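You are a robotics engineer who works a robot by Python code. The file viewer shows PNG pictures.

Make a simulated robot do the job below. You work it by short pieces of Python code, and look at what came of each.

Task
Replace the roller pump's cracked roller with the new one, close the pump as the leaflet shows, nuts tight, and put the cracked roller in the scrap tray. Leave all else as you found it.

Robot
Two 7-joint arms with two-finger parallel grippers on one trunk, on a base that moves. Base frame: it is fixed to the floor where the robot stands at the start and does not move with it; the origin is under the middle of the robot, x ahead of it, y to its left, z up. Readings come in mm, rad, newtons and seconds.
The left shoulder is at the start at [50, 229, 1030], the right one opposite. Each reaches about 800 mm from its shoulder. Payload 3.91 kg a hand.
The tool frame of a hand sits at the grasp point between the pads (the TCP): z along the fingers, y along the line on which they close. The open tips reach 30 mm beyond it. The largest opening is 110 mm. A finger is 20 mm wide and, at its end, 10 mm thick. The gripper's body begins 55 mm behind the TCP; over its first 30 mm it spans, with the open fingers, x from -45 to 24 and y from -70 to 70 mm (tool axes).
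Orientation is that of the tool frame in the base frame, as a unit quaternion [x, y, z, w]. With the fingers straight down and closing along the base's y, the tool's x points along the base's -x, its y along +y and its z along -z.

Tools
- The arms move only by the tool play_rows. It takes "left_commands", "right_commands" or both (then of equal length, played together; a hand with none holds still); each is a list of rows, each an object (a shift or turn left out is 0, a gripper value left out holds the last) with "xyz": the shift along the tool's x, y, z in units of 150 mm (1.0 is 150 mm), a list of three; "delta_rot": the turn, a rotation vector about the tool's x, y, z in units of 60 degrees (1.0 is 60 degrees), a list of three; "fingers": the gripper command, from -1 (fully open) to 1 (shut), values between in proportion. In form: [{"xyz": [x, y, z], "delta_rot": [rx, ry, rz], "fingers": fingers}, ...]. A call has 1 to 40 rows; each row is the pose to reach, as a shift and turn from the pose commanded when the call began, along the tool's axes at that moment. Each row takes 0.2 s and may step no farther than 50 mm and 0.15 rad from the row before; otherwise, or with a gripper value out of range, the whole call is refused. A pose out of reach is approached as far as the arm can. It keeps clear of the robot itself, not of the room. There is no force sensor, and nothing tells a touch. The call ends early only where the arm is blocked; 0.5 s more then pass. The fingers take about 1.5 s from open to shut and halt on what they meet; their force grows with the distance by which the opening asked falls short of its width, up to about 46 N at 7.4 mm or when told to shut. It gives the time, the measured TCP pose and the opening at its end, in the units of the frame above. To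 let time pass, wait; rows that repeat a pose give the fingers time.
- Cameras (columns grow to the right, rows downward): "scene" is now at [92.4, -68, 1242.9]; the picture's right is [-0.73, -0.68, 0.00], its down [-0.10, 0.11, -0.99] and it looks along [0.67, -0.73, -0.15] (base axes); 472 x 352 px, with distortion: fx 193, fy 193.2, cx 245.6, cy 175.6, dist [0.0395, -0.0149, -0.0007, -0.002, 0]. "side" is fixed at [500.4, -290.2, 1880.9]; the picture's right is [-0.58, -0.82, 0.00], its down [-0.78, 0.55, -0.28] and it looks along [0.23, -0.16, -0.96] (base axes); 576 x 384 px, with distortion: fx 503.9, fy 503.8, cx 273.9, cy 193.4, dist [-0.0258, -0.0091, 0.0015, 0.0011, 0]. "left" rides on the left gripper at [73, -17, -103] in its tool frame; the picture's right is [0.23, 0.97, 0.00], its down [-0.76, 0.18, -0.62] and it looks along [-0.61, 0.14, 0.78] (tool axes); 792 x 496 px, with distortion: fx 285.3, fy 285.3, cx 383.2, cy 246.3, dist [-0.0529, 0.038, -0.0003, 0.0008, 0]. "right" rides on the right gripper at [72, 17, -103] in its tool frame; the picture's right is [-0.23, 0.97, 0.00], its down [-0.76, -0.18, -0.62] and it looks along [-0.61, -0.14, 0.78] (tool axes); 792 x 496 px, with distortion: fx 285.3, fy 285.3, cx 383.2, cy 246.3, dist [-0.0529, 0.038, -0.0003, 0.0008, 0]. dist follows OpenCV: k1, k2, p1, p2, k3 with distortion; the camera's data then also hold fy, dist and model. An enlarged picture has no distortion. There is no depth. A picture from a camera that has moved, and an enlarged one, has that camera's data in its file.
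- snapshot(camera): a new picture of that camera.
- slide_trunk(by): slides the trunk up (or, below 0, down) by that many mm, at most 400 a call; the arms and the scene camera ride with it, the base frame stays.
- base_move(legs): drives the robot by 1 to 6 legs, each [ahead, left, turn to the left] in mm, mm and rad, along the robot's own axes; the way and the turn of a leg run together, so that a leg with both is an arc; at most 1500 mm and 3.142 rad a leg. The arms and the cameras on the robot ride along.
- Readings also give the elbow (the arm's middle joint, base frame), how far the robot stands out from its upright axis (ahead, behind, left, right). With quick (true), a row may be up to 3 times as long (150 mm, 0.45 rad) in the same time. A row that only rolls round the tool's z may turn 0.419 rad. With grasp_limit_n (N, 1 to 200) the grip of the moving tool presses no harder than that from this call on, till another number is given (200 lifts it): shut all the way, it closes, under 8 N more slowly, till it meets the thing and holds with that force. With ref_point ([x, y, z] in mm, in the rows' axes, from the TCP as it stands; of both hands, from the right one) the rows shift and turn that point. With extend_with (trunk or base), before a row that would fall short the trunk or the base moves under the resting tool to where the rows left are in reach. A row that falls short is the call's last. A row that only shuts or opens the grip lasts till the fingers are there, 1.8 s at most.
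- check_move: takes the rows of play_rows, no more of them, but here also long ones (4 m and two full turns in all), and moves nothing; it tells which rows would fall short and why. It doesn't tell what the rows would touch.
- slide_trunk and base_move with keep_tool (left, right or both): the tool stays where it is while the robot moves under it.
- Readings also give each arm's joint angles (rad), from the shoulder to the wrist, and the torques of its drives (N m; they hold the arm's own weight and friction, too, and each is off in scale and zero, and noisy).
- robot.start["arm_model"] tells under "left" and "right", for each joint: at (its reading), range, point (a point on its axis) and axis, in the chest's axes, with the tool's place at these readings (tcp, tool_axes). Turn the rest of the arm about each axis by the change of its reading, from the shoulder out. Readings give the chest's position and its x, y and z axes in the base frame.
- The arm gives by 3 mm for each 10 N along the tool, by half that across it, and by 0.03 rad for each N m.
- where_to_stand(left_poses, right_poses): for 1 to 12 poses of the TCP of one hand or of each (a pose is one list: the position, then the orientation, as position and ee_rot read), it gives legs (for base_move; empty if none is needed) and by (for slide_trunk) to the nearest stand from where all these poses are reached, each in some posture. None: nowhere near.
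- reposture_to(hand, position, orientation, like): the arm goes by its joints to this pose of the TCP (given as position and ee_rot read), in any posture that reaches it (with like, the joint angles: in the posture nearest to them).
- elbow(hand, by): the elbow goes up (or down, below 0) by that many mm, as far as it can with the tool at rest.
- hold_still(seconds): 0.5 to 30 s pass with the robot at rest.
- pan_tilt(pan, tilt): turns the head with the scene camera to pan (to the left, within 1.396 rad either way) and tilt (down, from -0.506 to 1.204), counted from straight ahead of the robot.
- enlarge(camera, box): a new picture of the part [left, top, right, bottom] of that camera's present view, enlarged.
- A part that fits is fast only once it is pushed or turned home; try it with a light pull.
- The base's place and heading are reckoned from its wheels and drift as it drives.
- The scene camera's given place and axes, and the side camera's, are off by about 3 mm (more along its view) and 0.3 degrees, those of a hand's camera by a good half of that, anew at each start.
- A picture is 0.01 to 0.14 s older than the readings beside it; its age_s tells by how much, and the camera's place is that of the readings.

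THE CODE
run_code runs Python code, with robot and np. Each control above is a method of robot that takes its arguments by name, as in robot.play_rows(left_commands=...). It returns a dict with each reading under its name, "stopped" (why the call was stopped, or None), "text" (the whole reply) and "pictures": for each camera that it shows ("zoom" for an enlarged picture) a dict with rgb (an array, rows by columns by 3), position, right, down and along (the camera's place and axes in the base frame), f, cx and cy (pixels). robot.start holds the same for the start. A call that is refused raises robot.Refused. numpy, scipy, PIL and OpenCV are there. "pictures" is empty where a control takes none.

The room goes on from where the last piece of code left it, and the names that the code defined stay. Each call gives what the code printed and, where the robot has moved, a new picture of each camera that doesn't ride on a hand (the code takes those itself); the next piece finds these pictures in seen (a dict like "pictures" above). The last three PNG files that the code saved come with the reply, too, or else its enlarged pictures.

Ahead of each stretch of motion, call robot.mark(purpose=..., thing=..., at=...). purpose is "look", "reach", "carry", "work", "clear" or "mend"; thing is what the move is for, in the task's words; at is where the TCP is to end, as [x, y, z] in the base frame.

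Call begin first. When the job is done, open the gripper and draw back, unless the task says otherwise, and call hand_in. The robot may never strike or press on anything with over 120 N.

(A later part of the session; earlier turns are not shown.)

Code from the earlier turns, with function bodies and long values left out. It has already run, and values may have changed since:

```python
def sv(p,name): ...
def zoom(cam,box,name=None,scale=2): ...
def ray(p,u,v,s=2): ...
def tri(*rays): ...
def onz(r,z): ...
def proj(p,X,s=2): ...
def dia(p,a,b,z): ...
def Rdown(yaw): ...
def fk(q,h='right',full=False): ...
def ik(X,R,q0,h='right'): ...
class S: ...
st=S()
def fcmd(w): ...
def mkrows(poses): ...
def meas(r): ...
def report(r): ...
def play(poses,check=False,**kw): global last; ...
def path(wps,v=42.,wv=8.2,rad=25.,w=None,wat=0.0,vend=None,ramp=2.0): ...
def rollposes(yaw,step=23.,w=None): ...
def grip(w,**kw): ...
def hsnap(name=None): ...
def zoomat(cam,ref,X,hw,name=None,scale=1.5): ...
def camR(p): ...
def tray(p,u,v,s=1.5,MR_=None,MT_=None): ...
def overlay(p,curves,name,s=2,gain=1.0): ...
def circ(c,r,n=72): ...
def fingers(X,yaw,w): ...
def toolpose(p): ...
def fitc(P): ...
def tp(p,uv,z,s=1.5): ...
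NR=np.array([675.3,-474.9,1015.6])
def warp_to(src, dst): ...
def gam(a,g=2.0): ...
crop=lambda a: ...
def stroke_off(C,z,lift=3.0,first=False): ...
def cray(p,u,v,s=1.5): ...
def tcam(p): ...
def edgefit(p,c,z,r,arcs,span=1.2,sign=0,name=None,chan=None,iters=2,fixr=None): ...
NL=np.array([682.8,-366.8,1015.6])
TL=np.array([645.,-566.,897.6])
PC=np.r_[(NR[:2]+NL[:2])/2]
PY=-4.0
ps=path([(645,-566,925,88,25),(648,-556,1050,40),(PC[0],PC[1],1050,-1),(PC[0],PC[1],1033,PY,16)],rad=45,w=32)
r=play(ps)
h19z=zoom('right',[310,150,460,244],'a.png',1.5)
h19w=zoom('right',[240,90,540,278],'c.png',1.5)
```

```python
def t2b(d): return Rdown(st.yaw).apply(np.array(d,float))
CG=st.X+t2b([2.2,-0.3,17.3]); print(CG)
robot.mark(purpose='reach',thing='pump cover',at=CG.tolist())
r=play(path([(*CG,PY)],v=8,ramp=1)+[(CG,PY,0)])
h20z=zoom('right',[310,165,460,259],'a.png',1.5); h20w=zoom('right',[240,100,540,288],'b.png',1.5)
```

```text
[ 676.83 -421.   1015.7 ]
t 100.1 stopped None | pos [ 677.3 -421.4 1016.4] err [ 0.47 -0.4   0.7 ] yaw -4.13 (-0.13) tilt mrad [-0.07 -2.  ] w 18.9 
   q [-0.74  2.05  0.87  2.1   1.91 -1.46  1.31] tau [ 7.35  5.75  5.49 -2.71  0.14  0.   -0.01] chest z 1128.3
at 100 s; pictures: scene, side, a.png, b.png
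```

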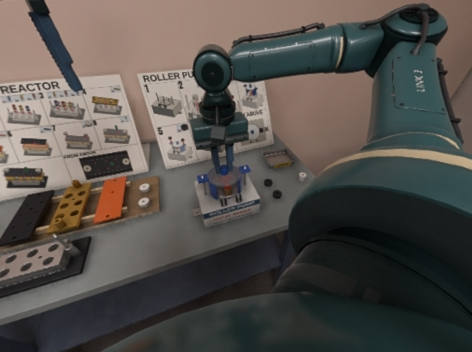

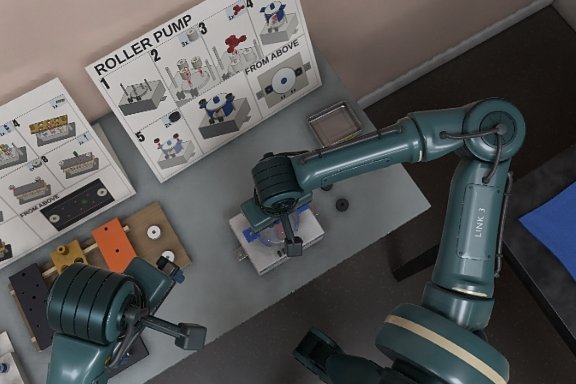

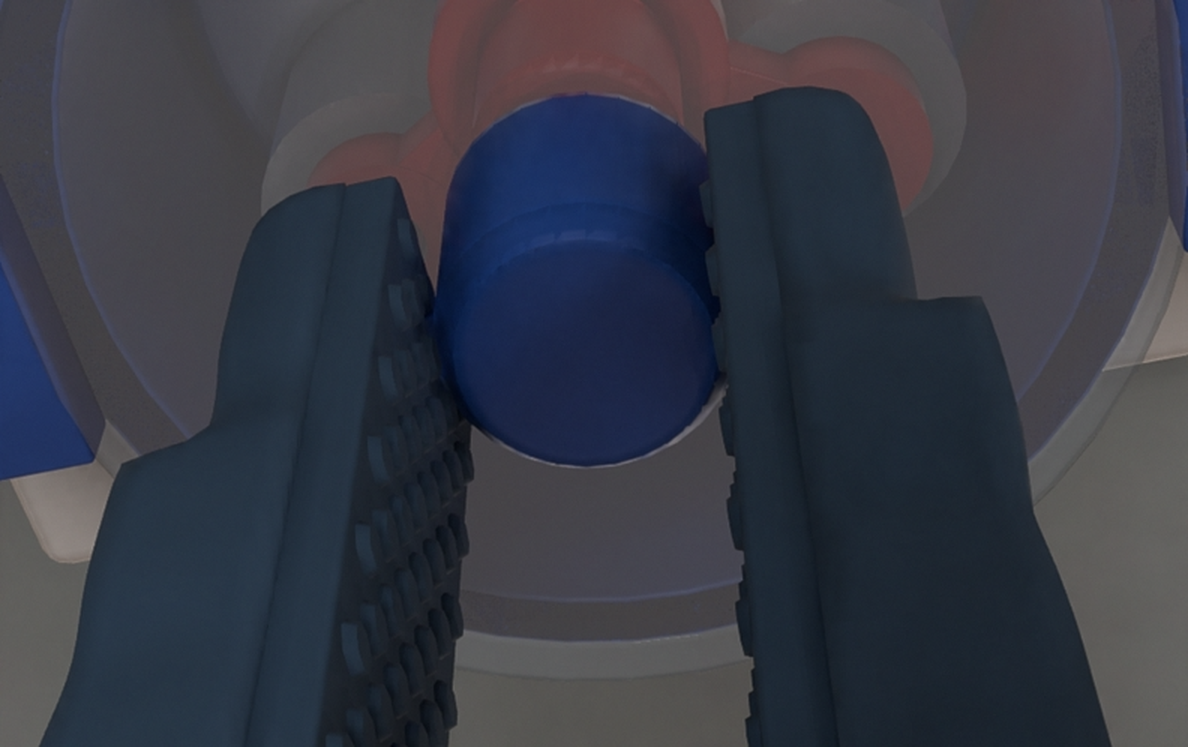

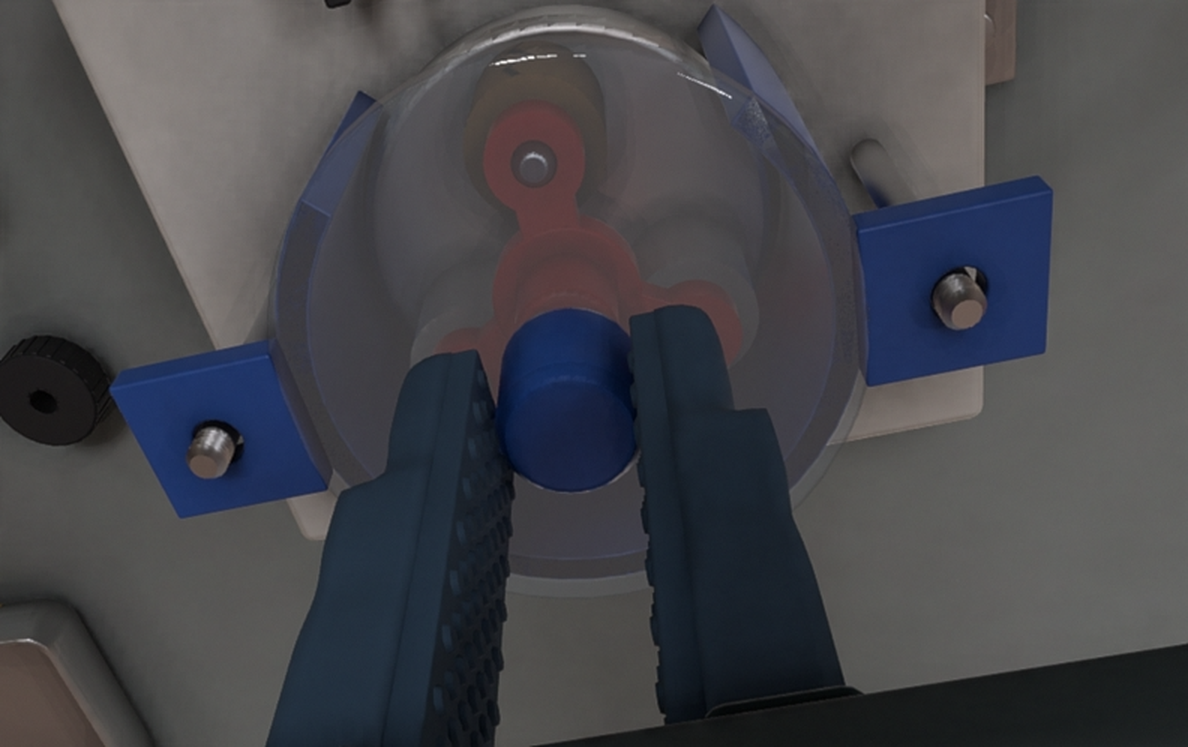

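```python
TC=np.array([795.,-470.,955.4])
robot.mark(purpose='carry',thing='pump cover',at=TC.tolist())
ps=path([(CG[0],CG[1],1032,PY,8),(CG[0],CG[1],1105,PY,26),(TC[0],TC[1],1105,PY,38),(TC[0],TC[1],970,PY,36),(*TC,PY,7)],rad=22)
print(len(ps)); r=play(ps)
h21=hsnap('a.png'); h21w=zoom('right',[240,100,540,288],'b.png',1.5)
zs21=zoom('scene',[186,140,286,215],'c.png')
```

```text
16
t 103.6 stopped None | pos [ 796.  -471.1  957.5] err [ 1.  -1.1  2.1] yaw -4.13 (-0.13) tilt mrad [-0.07 -2.  ] w 18.9 
   q [-0.91  2.13  0.73  1.66  1.89 -1.29  0.92] tau [ 8.56  5.79  5.41 -2.77  0.09  0.01 -0.09] chest z 1127.5
at 104 s; pictures: scene, side, a.png, b.png, c.png
```

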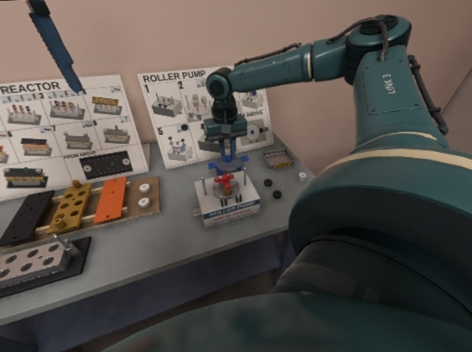

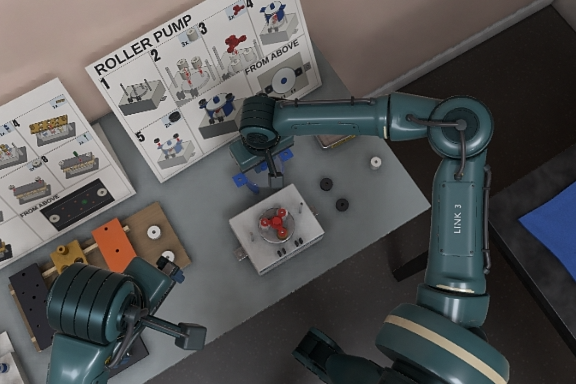

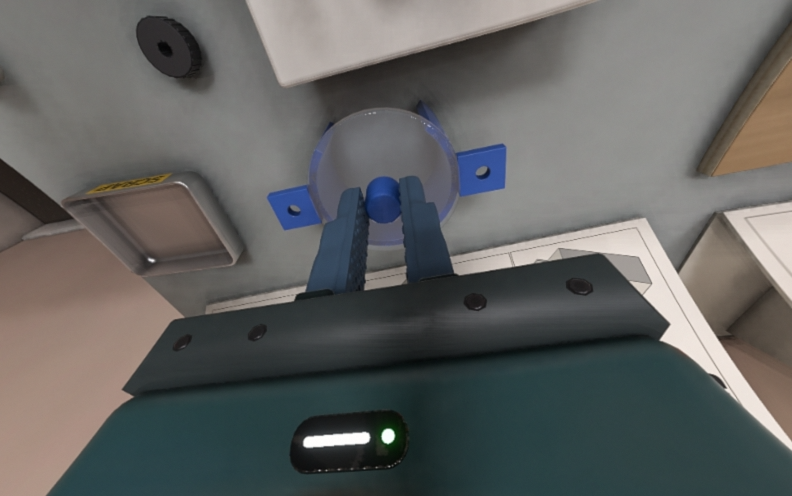

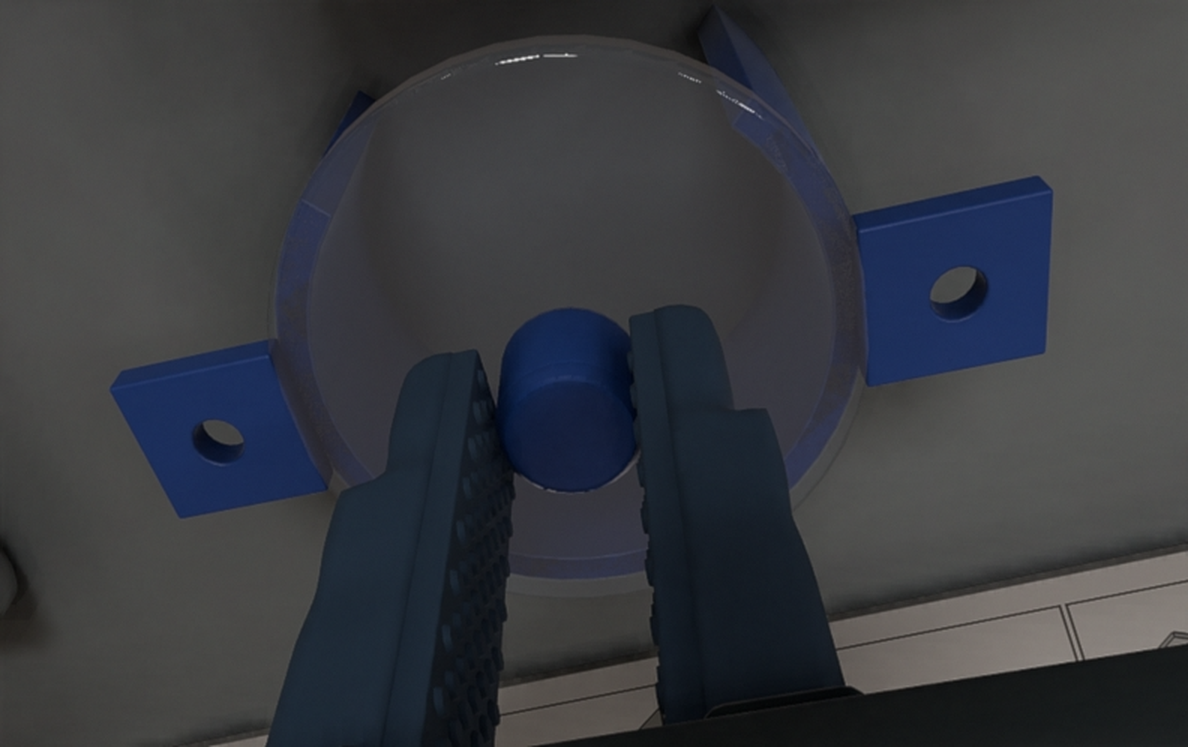

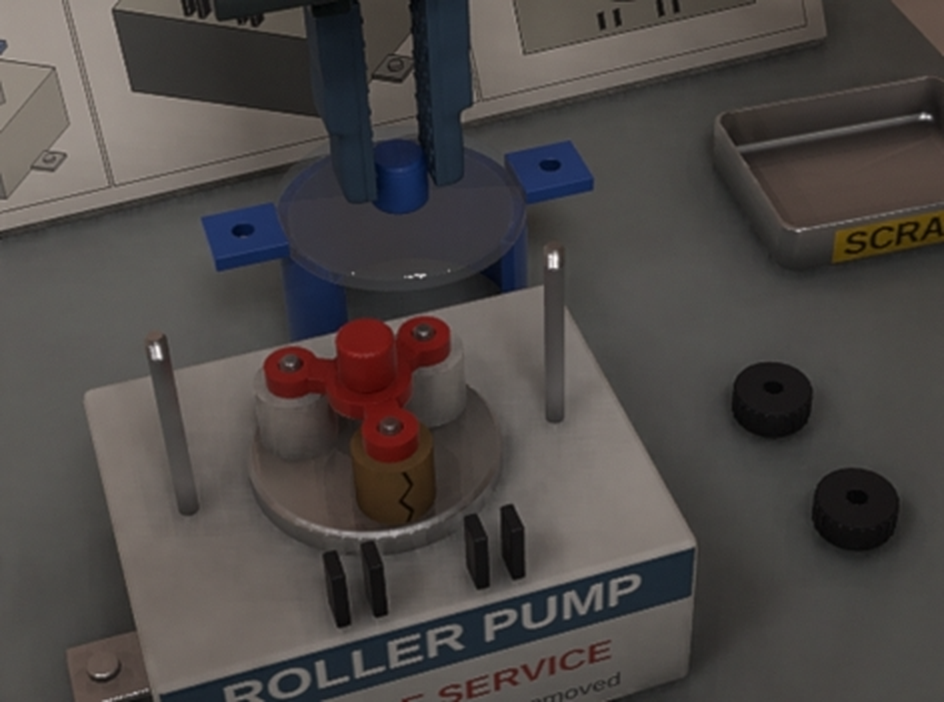

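```python
robot.mark(purpose='clear',thing='pump cover',at=[795,-470,1020])
r=grip(32)
h22w=zoom('right',[240,100,540,288],'a.png',1.5)
zs22=zoom('scene',[204,167,250,202],'b.png',2.5)
zs23=zoom('side',[244,200,308,243],'c.png')
```

```text
t 104.2 stopped None | pos [ 795.2 -471.9  955.1] err [ 0.2 -1.9 -0.3] yaw -4.24 (-0.24) tilt mrad [-0.15 -4.  ] w 31.9 
   q [-0.92  2.13  0.72  1.66  1.89 -1.29  0.92] tau [ 9.37  5.29  5.71 -2.58  0.13  0.    0.03] chest z 1127.4
at 104 s; pictures: scene, side, a.png, b.png, c.png
```

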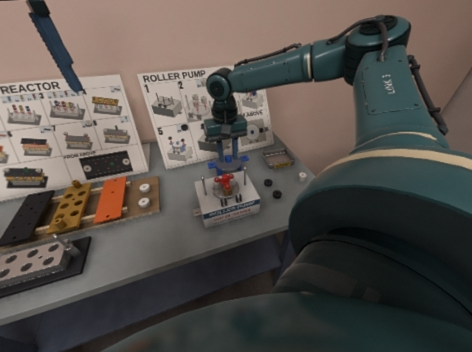

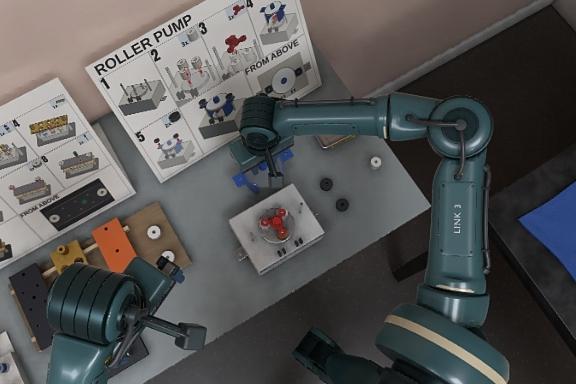

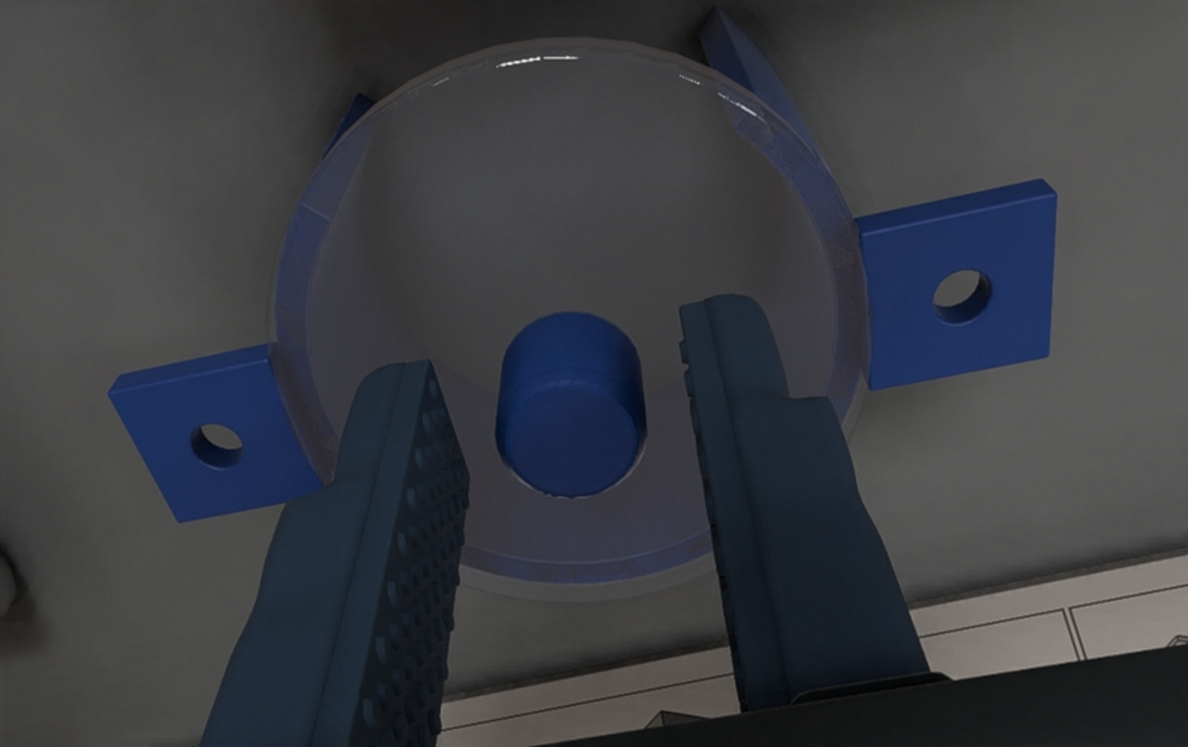

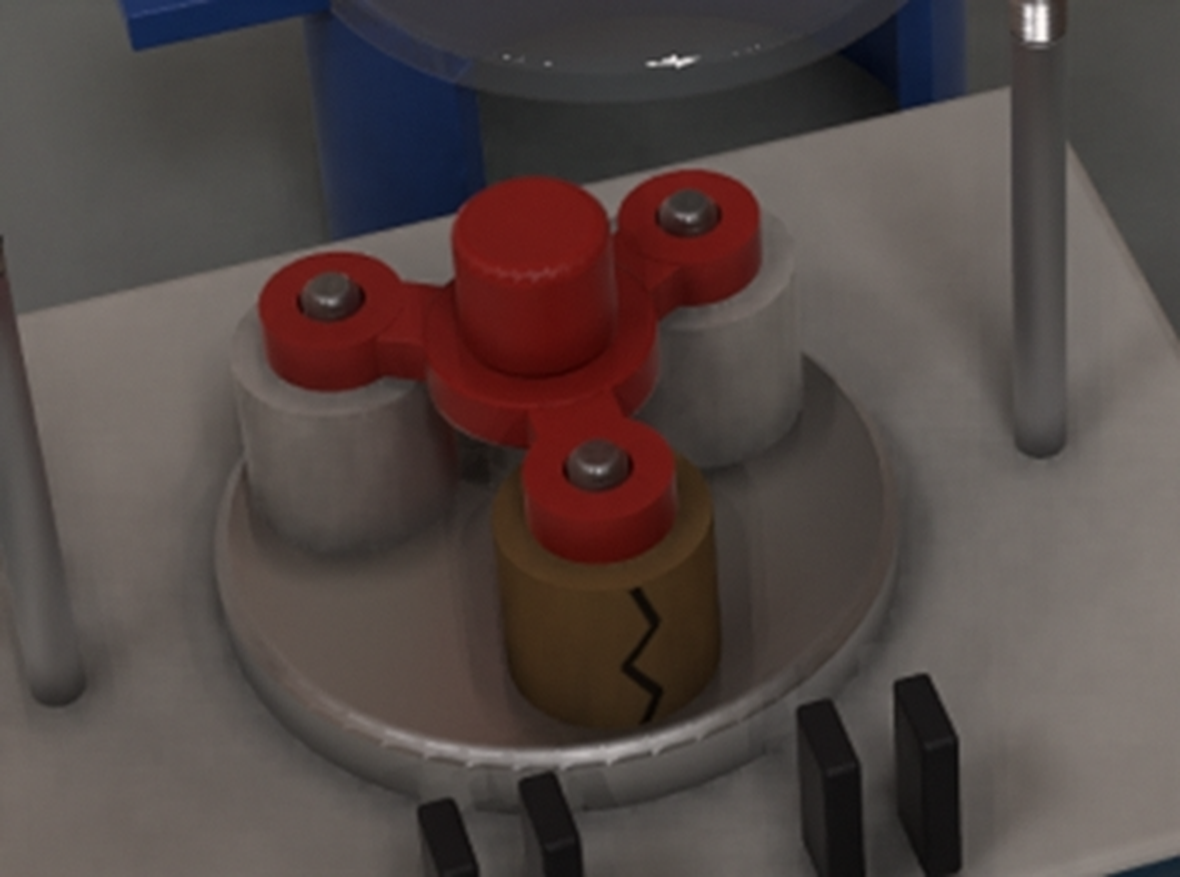

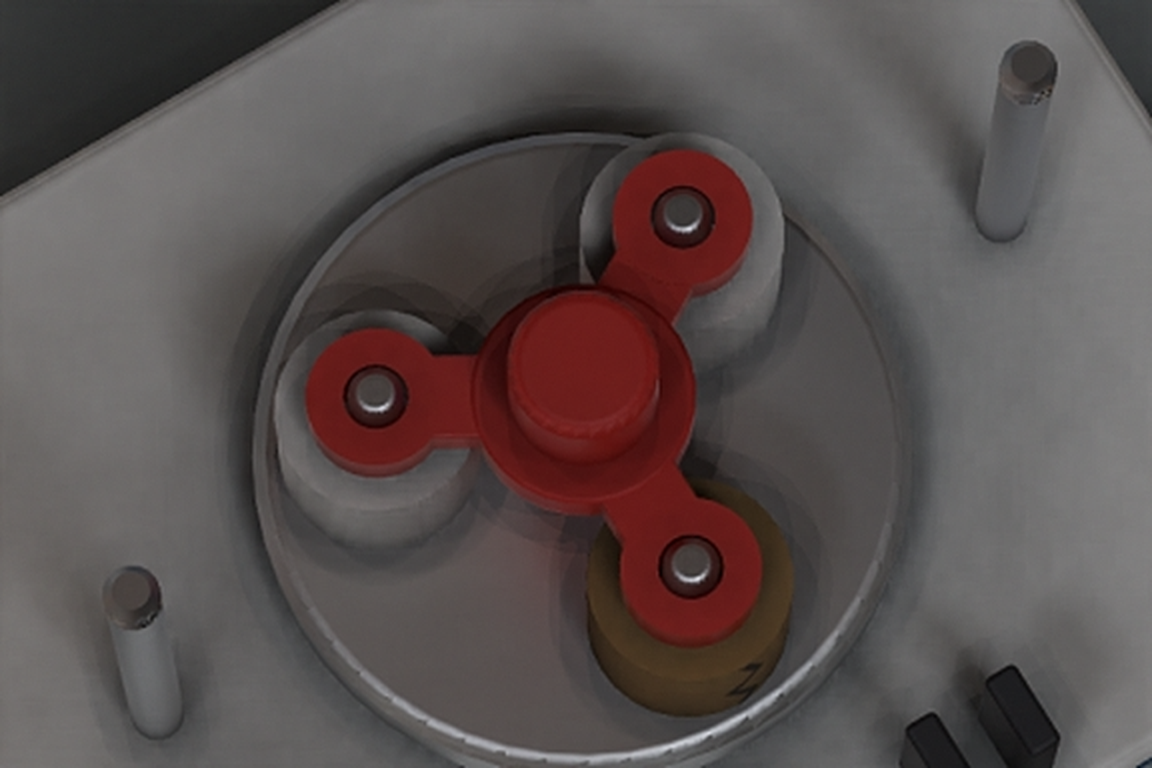

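```python
T=lambda a,b: tri(ray(zs23,*a),ray(zs22,*b,2.5))
pf=T((690,564),(596,452)); print('pinF',pf,'pinL',T((376,393),(331,283)),'pinR',T((683,212),(688,200)))
print('knobtop',T((583,358),(531,221)),'eyeF',T((691,568),(598,464)))
def zat(p,uv,xy,rad,s):
    o,d=ray(p,*uv,s); t=(np.linalg.norm(np.array(xy)-o[:2])-rad)/np.linalg.norm(d[:2]); return (o+t*d)[2]
c=pf[0][:2]
print('eye bottom',zat(zs22,(603,562),c,7.5,2.5),'roller top',zat(zs22,(604,590),c,11,2.5),'roller bottom',zat(zs22,(617,729),c,11,2.5))
print('knob dia',dia(zs23,(508,365),(658,365),971),'hole',dia(zs23,(660,568),(722,568),958),'pin',dia(zs23,(667,566),(713,566),958),'pin flat',dia(zs23,(675,564),(705,564),959.7),'stud',dia(zs23,(104,595),(161,595),987),'roller',dia(zs23,(587,580),(794,580),952))
a=onz(ray(zs23,132,590),988);b=onz(ray(zs23,1029,66),988); print(a,b,np.linalg.norm(a-b),fitc([onz(ray(zs23,*uv),959.7) for uv in [(690,564),(376,393),(683,212)]]))
```

```text
pinF (array([ 653.49, -417.04,  962.46]), [0.05, 0.05]) pinL (array([ 687.32, -400.91,  962.34]), [0.12, 0.12]) pinR (array([ 684.82, -438.38,  962.15]), [0.09, 0.09])
knobtop (array([ 675.78, -419.07,  973.48]), [0.05, 0.05]) eyeF (array([ 653.33, -417.09,  960.97]), [0.05, 0.05])
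eye bottom 954.9466645634667 roller top 954.6729947566546 roller bottom 935.0951037927587
knob dia 15.582554539374806 hole 6.490046913701986 pin 4.815506661165642 pin flat 3.1349650661473643 stud 5.7741404090395 roller 21.800817992728767
[ 679.53 -365.82  988.  ] [ 671.76 -472.4   988.  ] 106.85773377543661 (array([ 675.7 , -419.24]), np.float64(43.67220230661101), np.float64(7.065296026302126e-11))
at 104 s; pictures: none, as the robot has not moved
```

```python
PC=np.array([677.2,-421.1])
robot.mark(purpose='reach',thing='red spider',at=[PC[0],PC[1],988.5])
ps=path([(795,-470,1025,PY,28),(PC[0],PC[1],1025,PY),(PC[0],PC[1],1004,PY,14)],rad=30,w=28,wat=0.3)
print(len(ps)); r=play(ps)
h23z=zoom('right',[290,110,490,235],'a.png',1.5); h23w=zoom('right',[240,100,540,288],'b.png',1.5)
print(toolpose(h23z)[0])
```

```text
9
t 106.4 stopped None | pos [ 678.9 -421.7 1001.9] err [ 1.7 -0.6 -2.1] yaw -4.24 (-0.24) tilt mrad [-0.15 -4.  ] w 28.0 
   q [-0.67  2.1   0.72  2.11  1.92 -1.36  1.3 ] tau [ 7.77  4.89  5.04 -2.8   0.15 -0.03 -0.05] chest z 1127.5
[ 678.06 -422.74 1002.06]
at 106 s; pictures: scene, side, a.png, b.png
```

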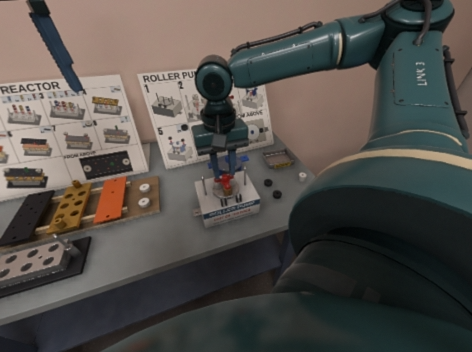

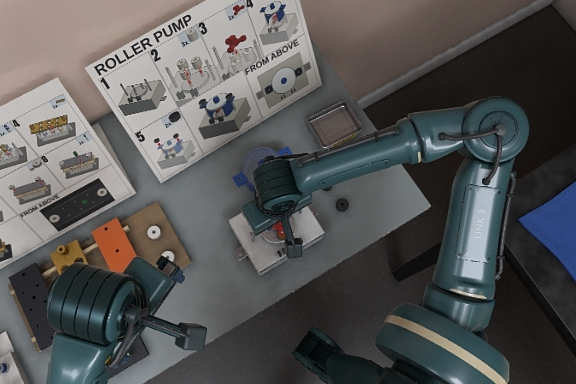

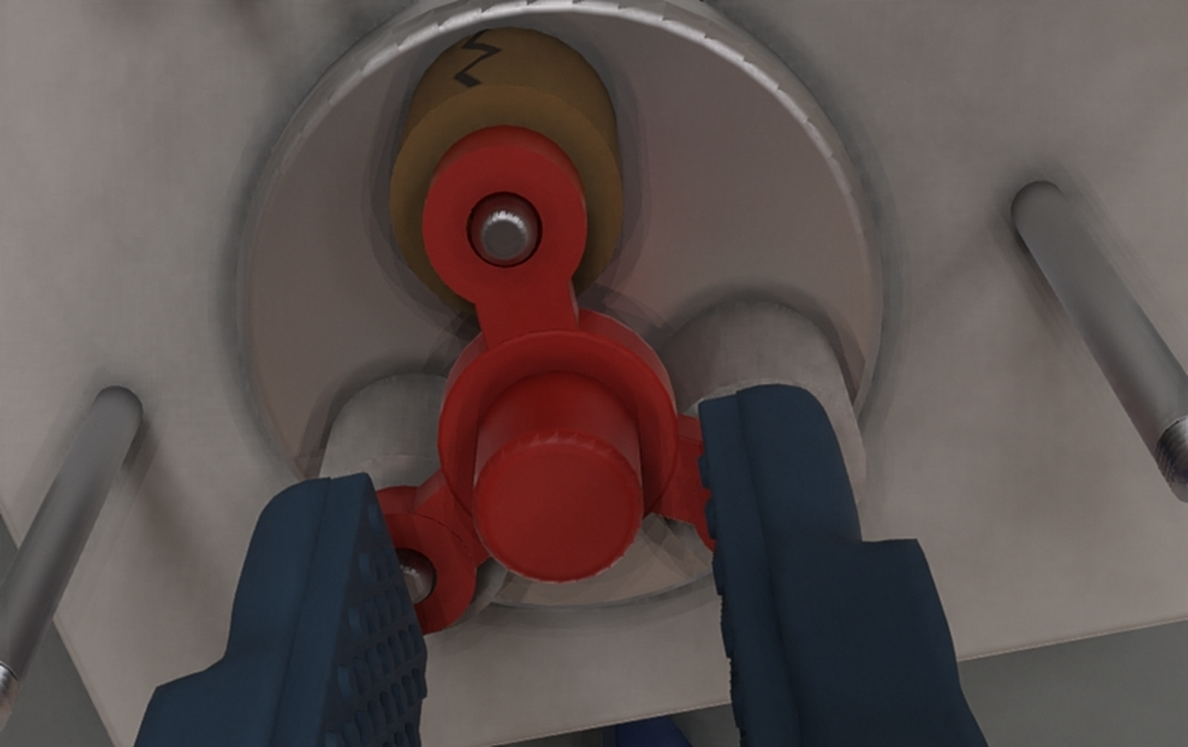

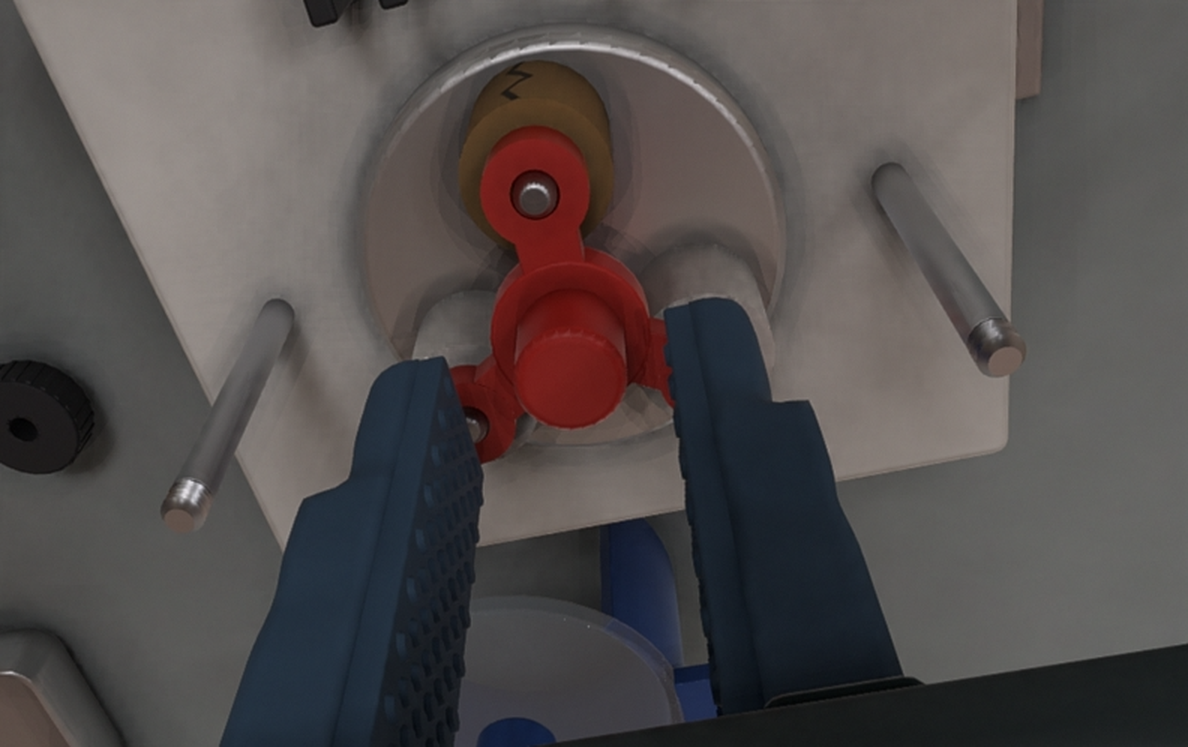

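```python
DS=107.4
def studs(p,a,b,s=1.5):
    z0=30.; d=lambda z: np.linalg.norm(tp(p,a,z,s)-tp(p,b,z,s))
    z=z0+(DS-d(z0))/(d(z0+1)-d(z0)); A,B=tp(p,a,z,s),tp(p,b,z,s)
    return (A+B)/2,np.degrees(np.arctan2((B-A)[0],(B-A)[1]))
print('h19',studs(h19w,(225,430),(935,286)))
print('h20',studs(h20w,(206,465),(965,314)))
c,a=studs(h23w,(179,520),(1004,360)); print('h23',c,a)
for dz in (28,29,30): print(dz,'pinF',tp(h23z,(506,238),c[2]+dz),'knob',tp(h23z,(558,512),c[2]+dz-11.2))
```

```text
h19 (array([ 2.83, -0.1 , 47.62]), np.float64(-0.7688062898400387))
h20 (array([-0.29, -0.35, 31.6 ]), np.float64(-0.4602660003781227))
h23 [ 0.51  0.18 16.68] -0.3651401476929207
28 pinF [22.22  0.52 44.68] knob [ 0.24  0.22 33.48]
29 pinF [21.88  0.41 45.68] knob [-0.28  0.1  34.48]
30 pinF [21.55  0.31 46.68] knob [-0.81 -0.02 35.48]
at 106 s; pictures: none, as the robot has not moved
```

```python
SG=np.array([677.4,-420.9,989.4])
r=play(path([(*SG,PY)],v=7,ramp=1)+[(SG,PY,0)])
h24z=zoom('right',[290,110,490,235],'a.png',1.5); h24w=zoom('right',[240,100,540,288],'b.png',1.5)
zs24=zoom('scene',[204,167,250,202],'c.png',2.5)
```

```text
t 107.8 stopped None | pos [ 678.9 -420.5  987.4] err [ 1.5  0.4 -2. ] yaw -4.13 (-0.13) tilt mrad [-2.07 -1.93] w 14.3 
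   q [-0.69  2.1   0.71  2.12  1.89 -1.32  1.3 ] tau [ 7.85  5.45  5.25 -2.53  0.16 -0.03  0.  ] chest z 1127.4
at 108 s; pictures: scene, side, a.png, b.png, c.png
```

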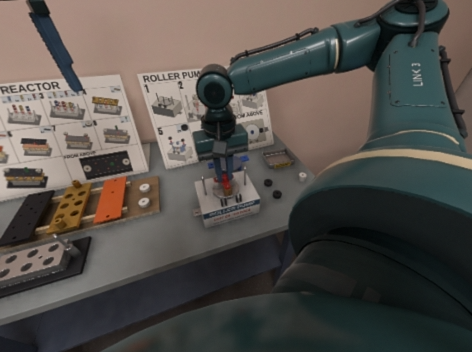

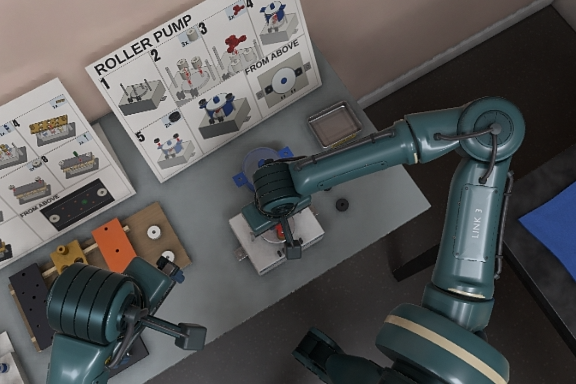

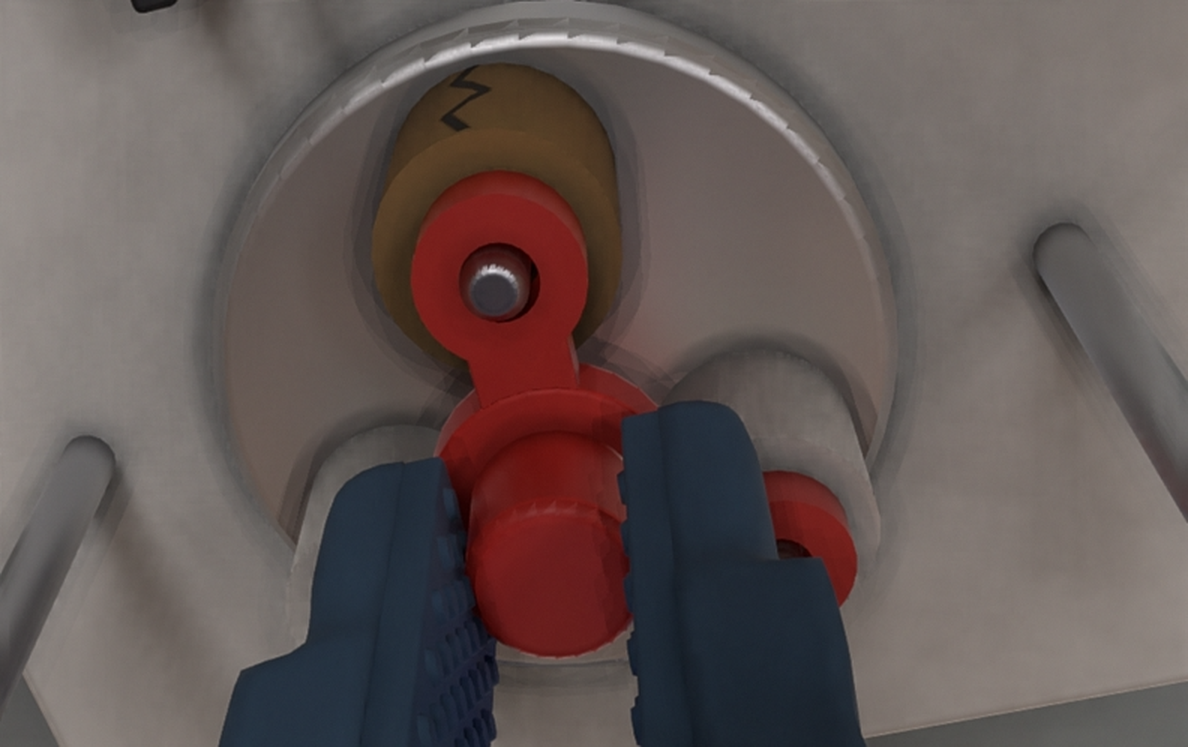

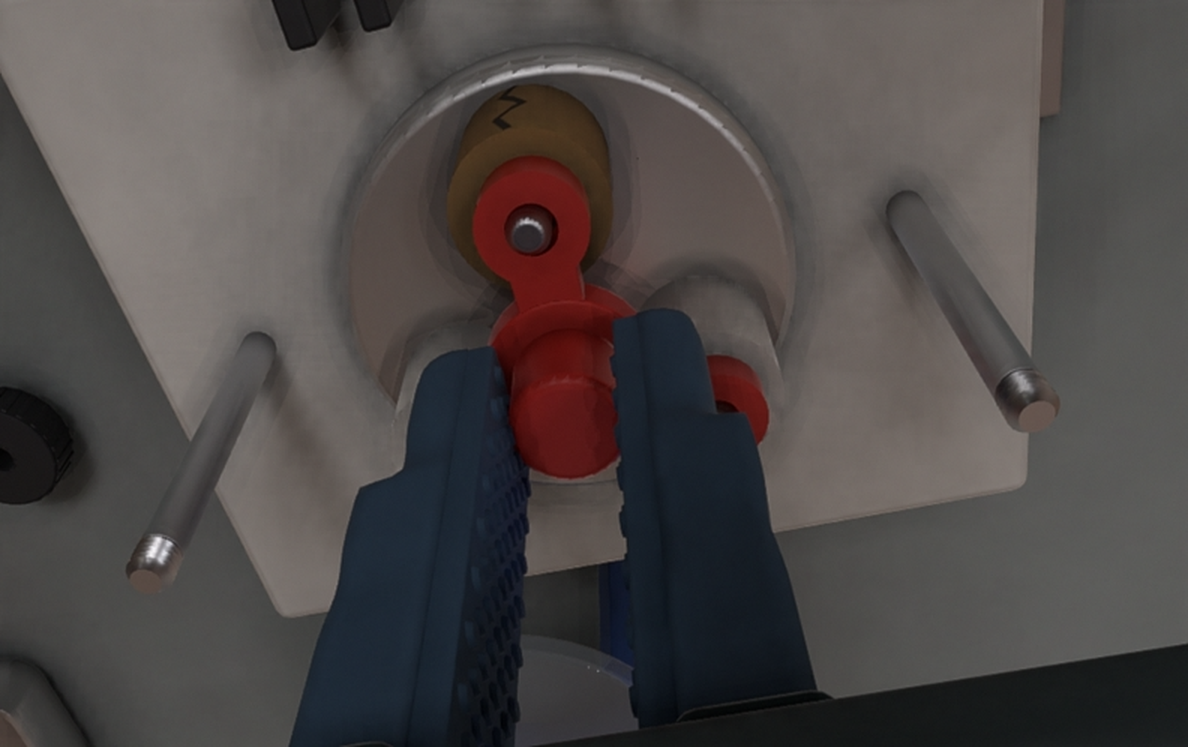

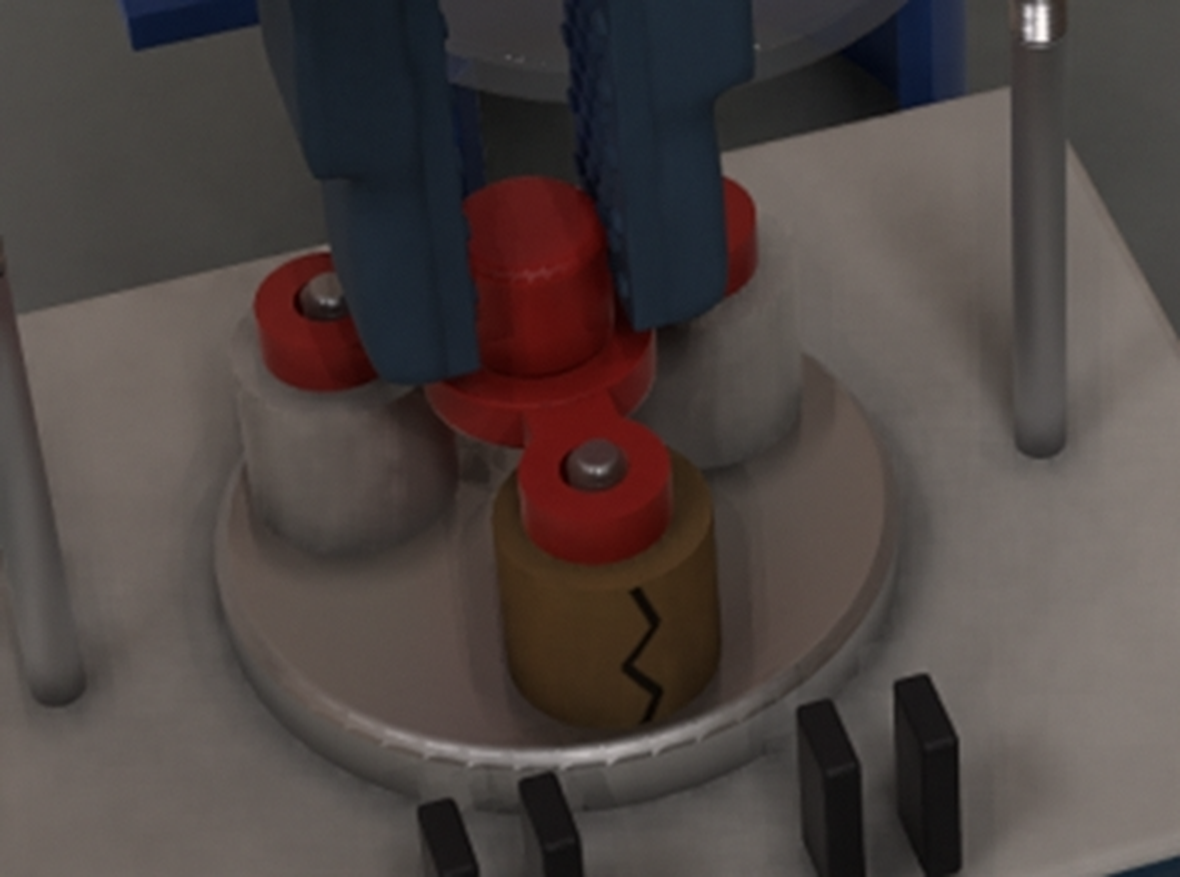

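```python
print(studs(h24w,(147,580),(1037,416)))
TS=np.array([600.,-582.,899.0])
robot.mark(purpose='carry',thing='red spider',at=TS.tolist())
ps=path([(SG[0],SG[1],1002,PY,7),(SG[0],SG[1],1042,PY,24),(TS[0],TS[1],1042,PY,40),(TS[0],TS[1],913,PY,38),(*TS,PY,7)],rad=22)
print(len(ps)); r=play(ps)
h25z=zoom('right',[290,110,490,235],'a.png',1.5); h25=hsnap('b.png')
zs25=zoom('scene',[204,167,250,202],'c.png',2.5)
```

```text
(array([ 0.57, -0.14,  3.58]), np.float64(-0.5177939162619846))
15
t 111.7 stopped None | pos [ 599.9 -583.4  901.3] err [-0.1 -1.4  2.3] yaw -4.13 (-0.13) tilt mrad [-0.07 -2.  ] w 14.2 
   q [-0.9   1.14  0.9   2.38  1.36 -1.74  0.91] tau [ 0.04  6.05  2.76 -0.12  0.23  0.06  0.03] chest z 1125.6
at 112 s; pictures: scene, side, a.png, b.png, c.png
```

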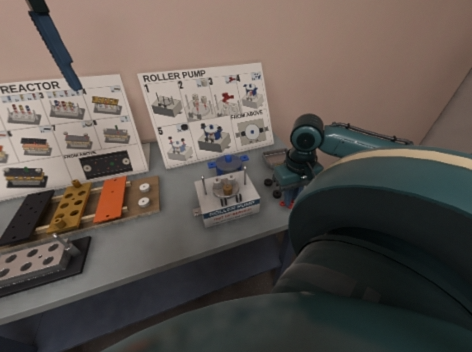

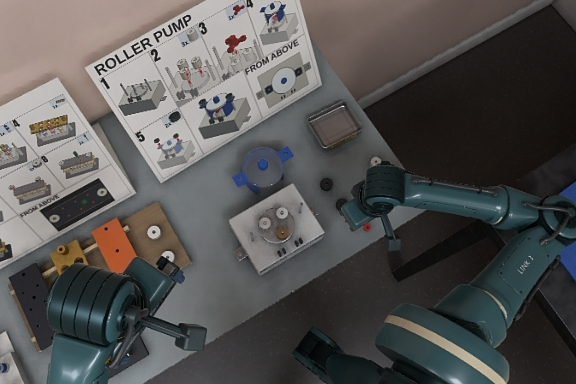

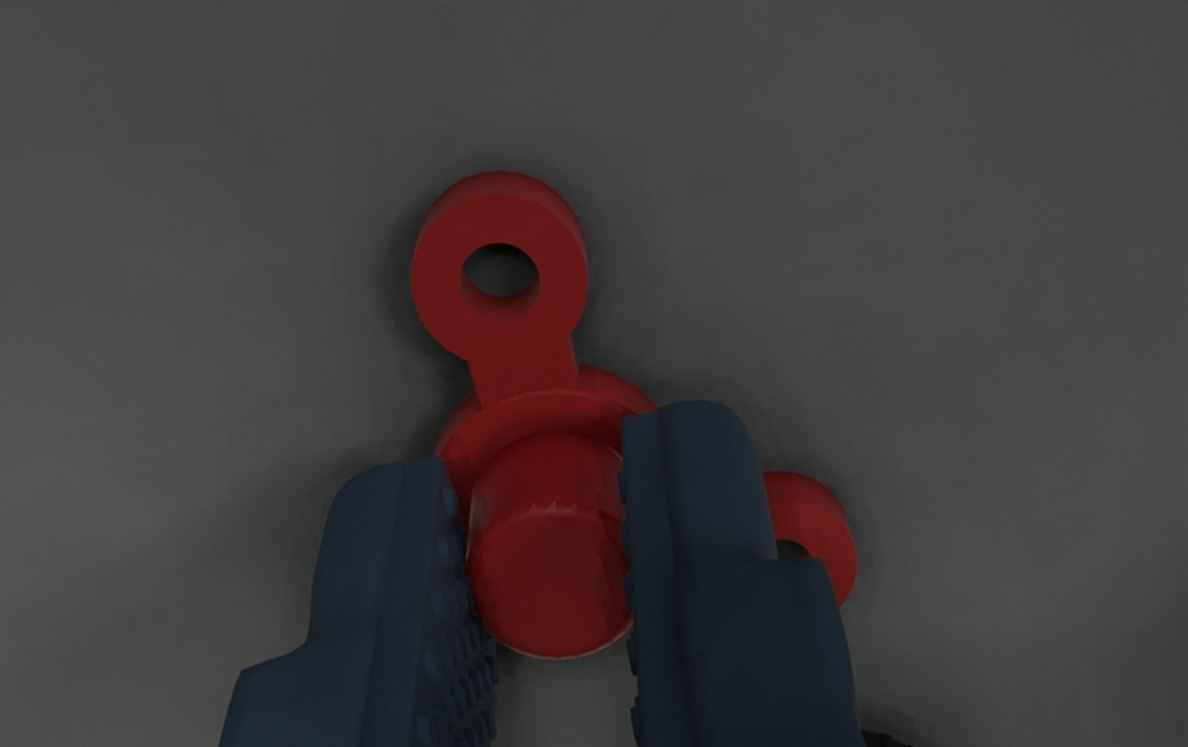

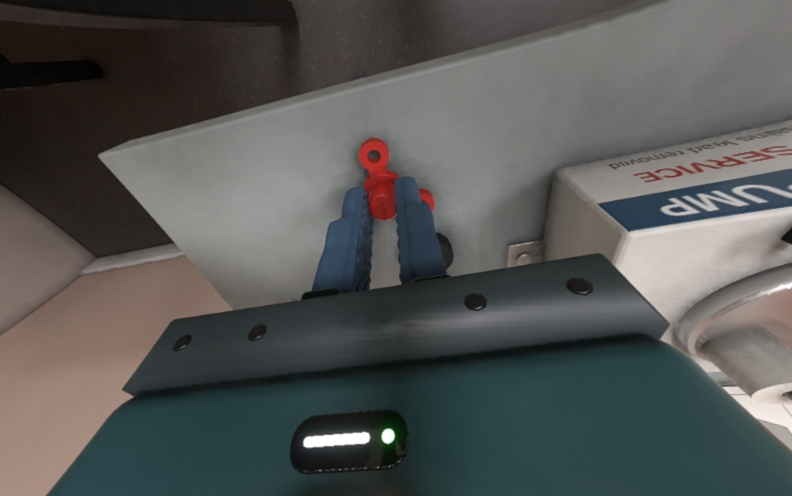

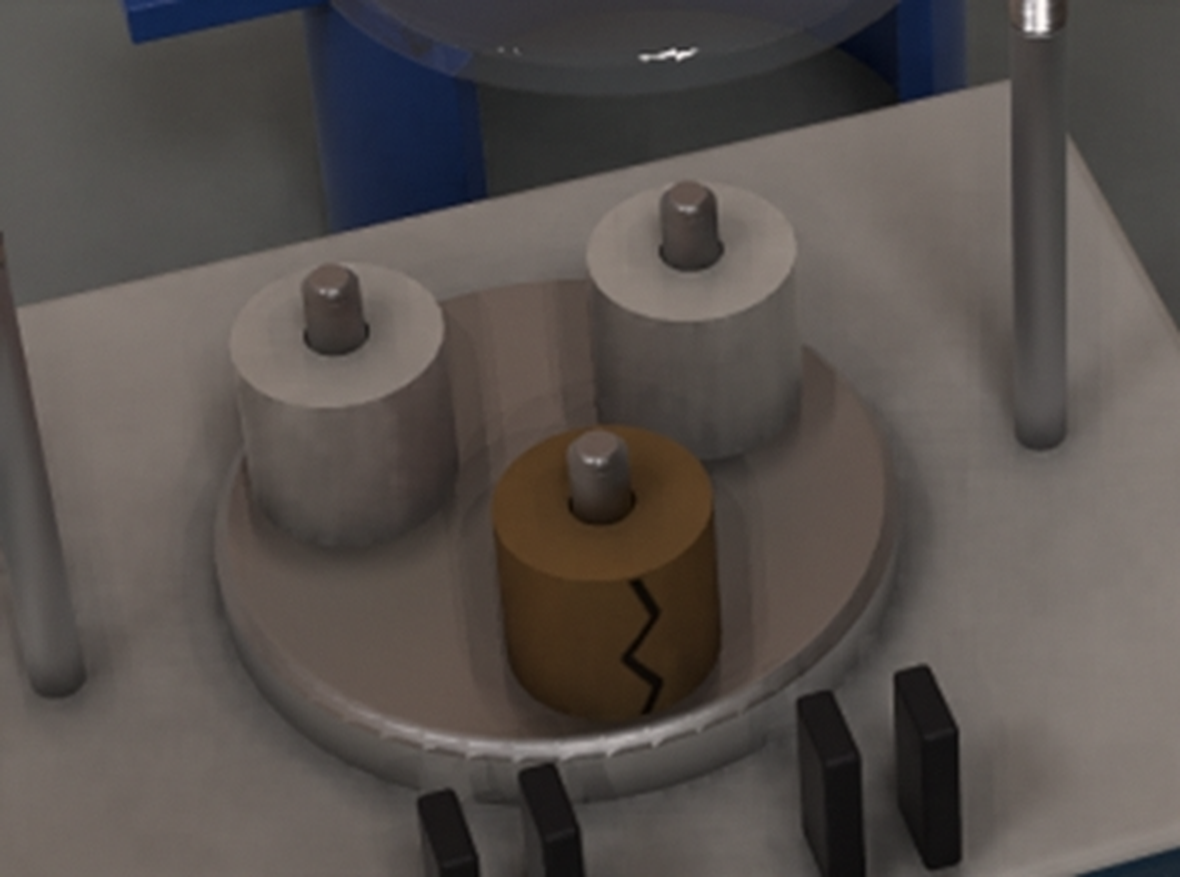

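```python
robot.mark(purpose='clear',thing='red spider',at=[600,-582,930])
r=grip(28)
h26z=zoom('right',[290,110,490,235],'a.png',1.5)
PF=np.array([655.0,-419.2])
robot.mark(purpose='reach',thing='cracked roller',at=[PF[0],PF[1],965])
ps=path([(600,-582,925,PY,22),(603,-572,1020,PY),(PF[0]-4,PF[1],1020,PY),(PF[0],PF[1],990,PY,16)],rad=40,w=34,wat=0.3)
print(len(ps)); r=play(ps)
h27z=zoom('right',[290,130,490,255],'b.png',1.5); h27w=zoom('right',[240,100,540,288],'c.png',1.5)
```

```text
t 112.7 stopped None | pos [ 599.6 -582.7  898.4] err [-0.4 -0.7 -0.6] yaw -4.13 (-0.13) tilt mrad [-2.07 -1.93] w 28.4 
   q [-0.9   1.14  0.9   2.38  1.35 -1.73  0.91] tau [ 0.37  5.94  4.69  0.67  0.13 -0.01 -0.02] chest z 1125.4
11
t 115.4 stopped None | pos [ 654.4 -419.8  989.3] err [-0.6 -0.6 -0.7] yaw -4.13 (-0.13) tilt mrad [-0.07 -2.  ] w 34.2 
   q [-0.86  2.    0.95  2.2   1.82 -1.45  1.41] tau [ 6.84  4.96  5.31 -2.18  0.1   0.   -0.01] chest z 1126.0
at 115 s; pictures: scene, side, a.png, b.png, c.png
```

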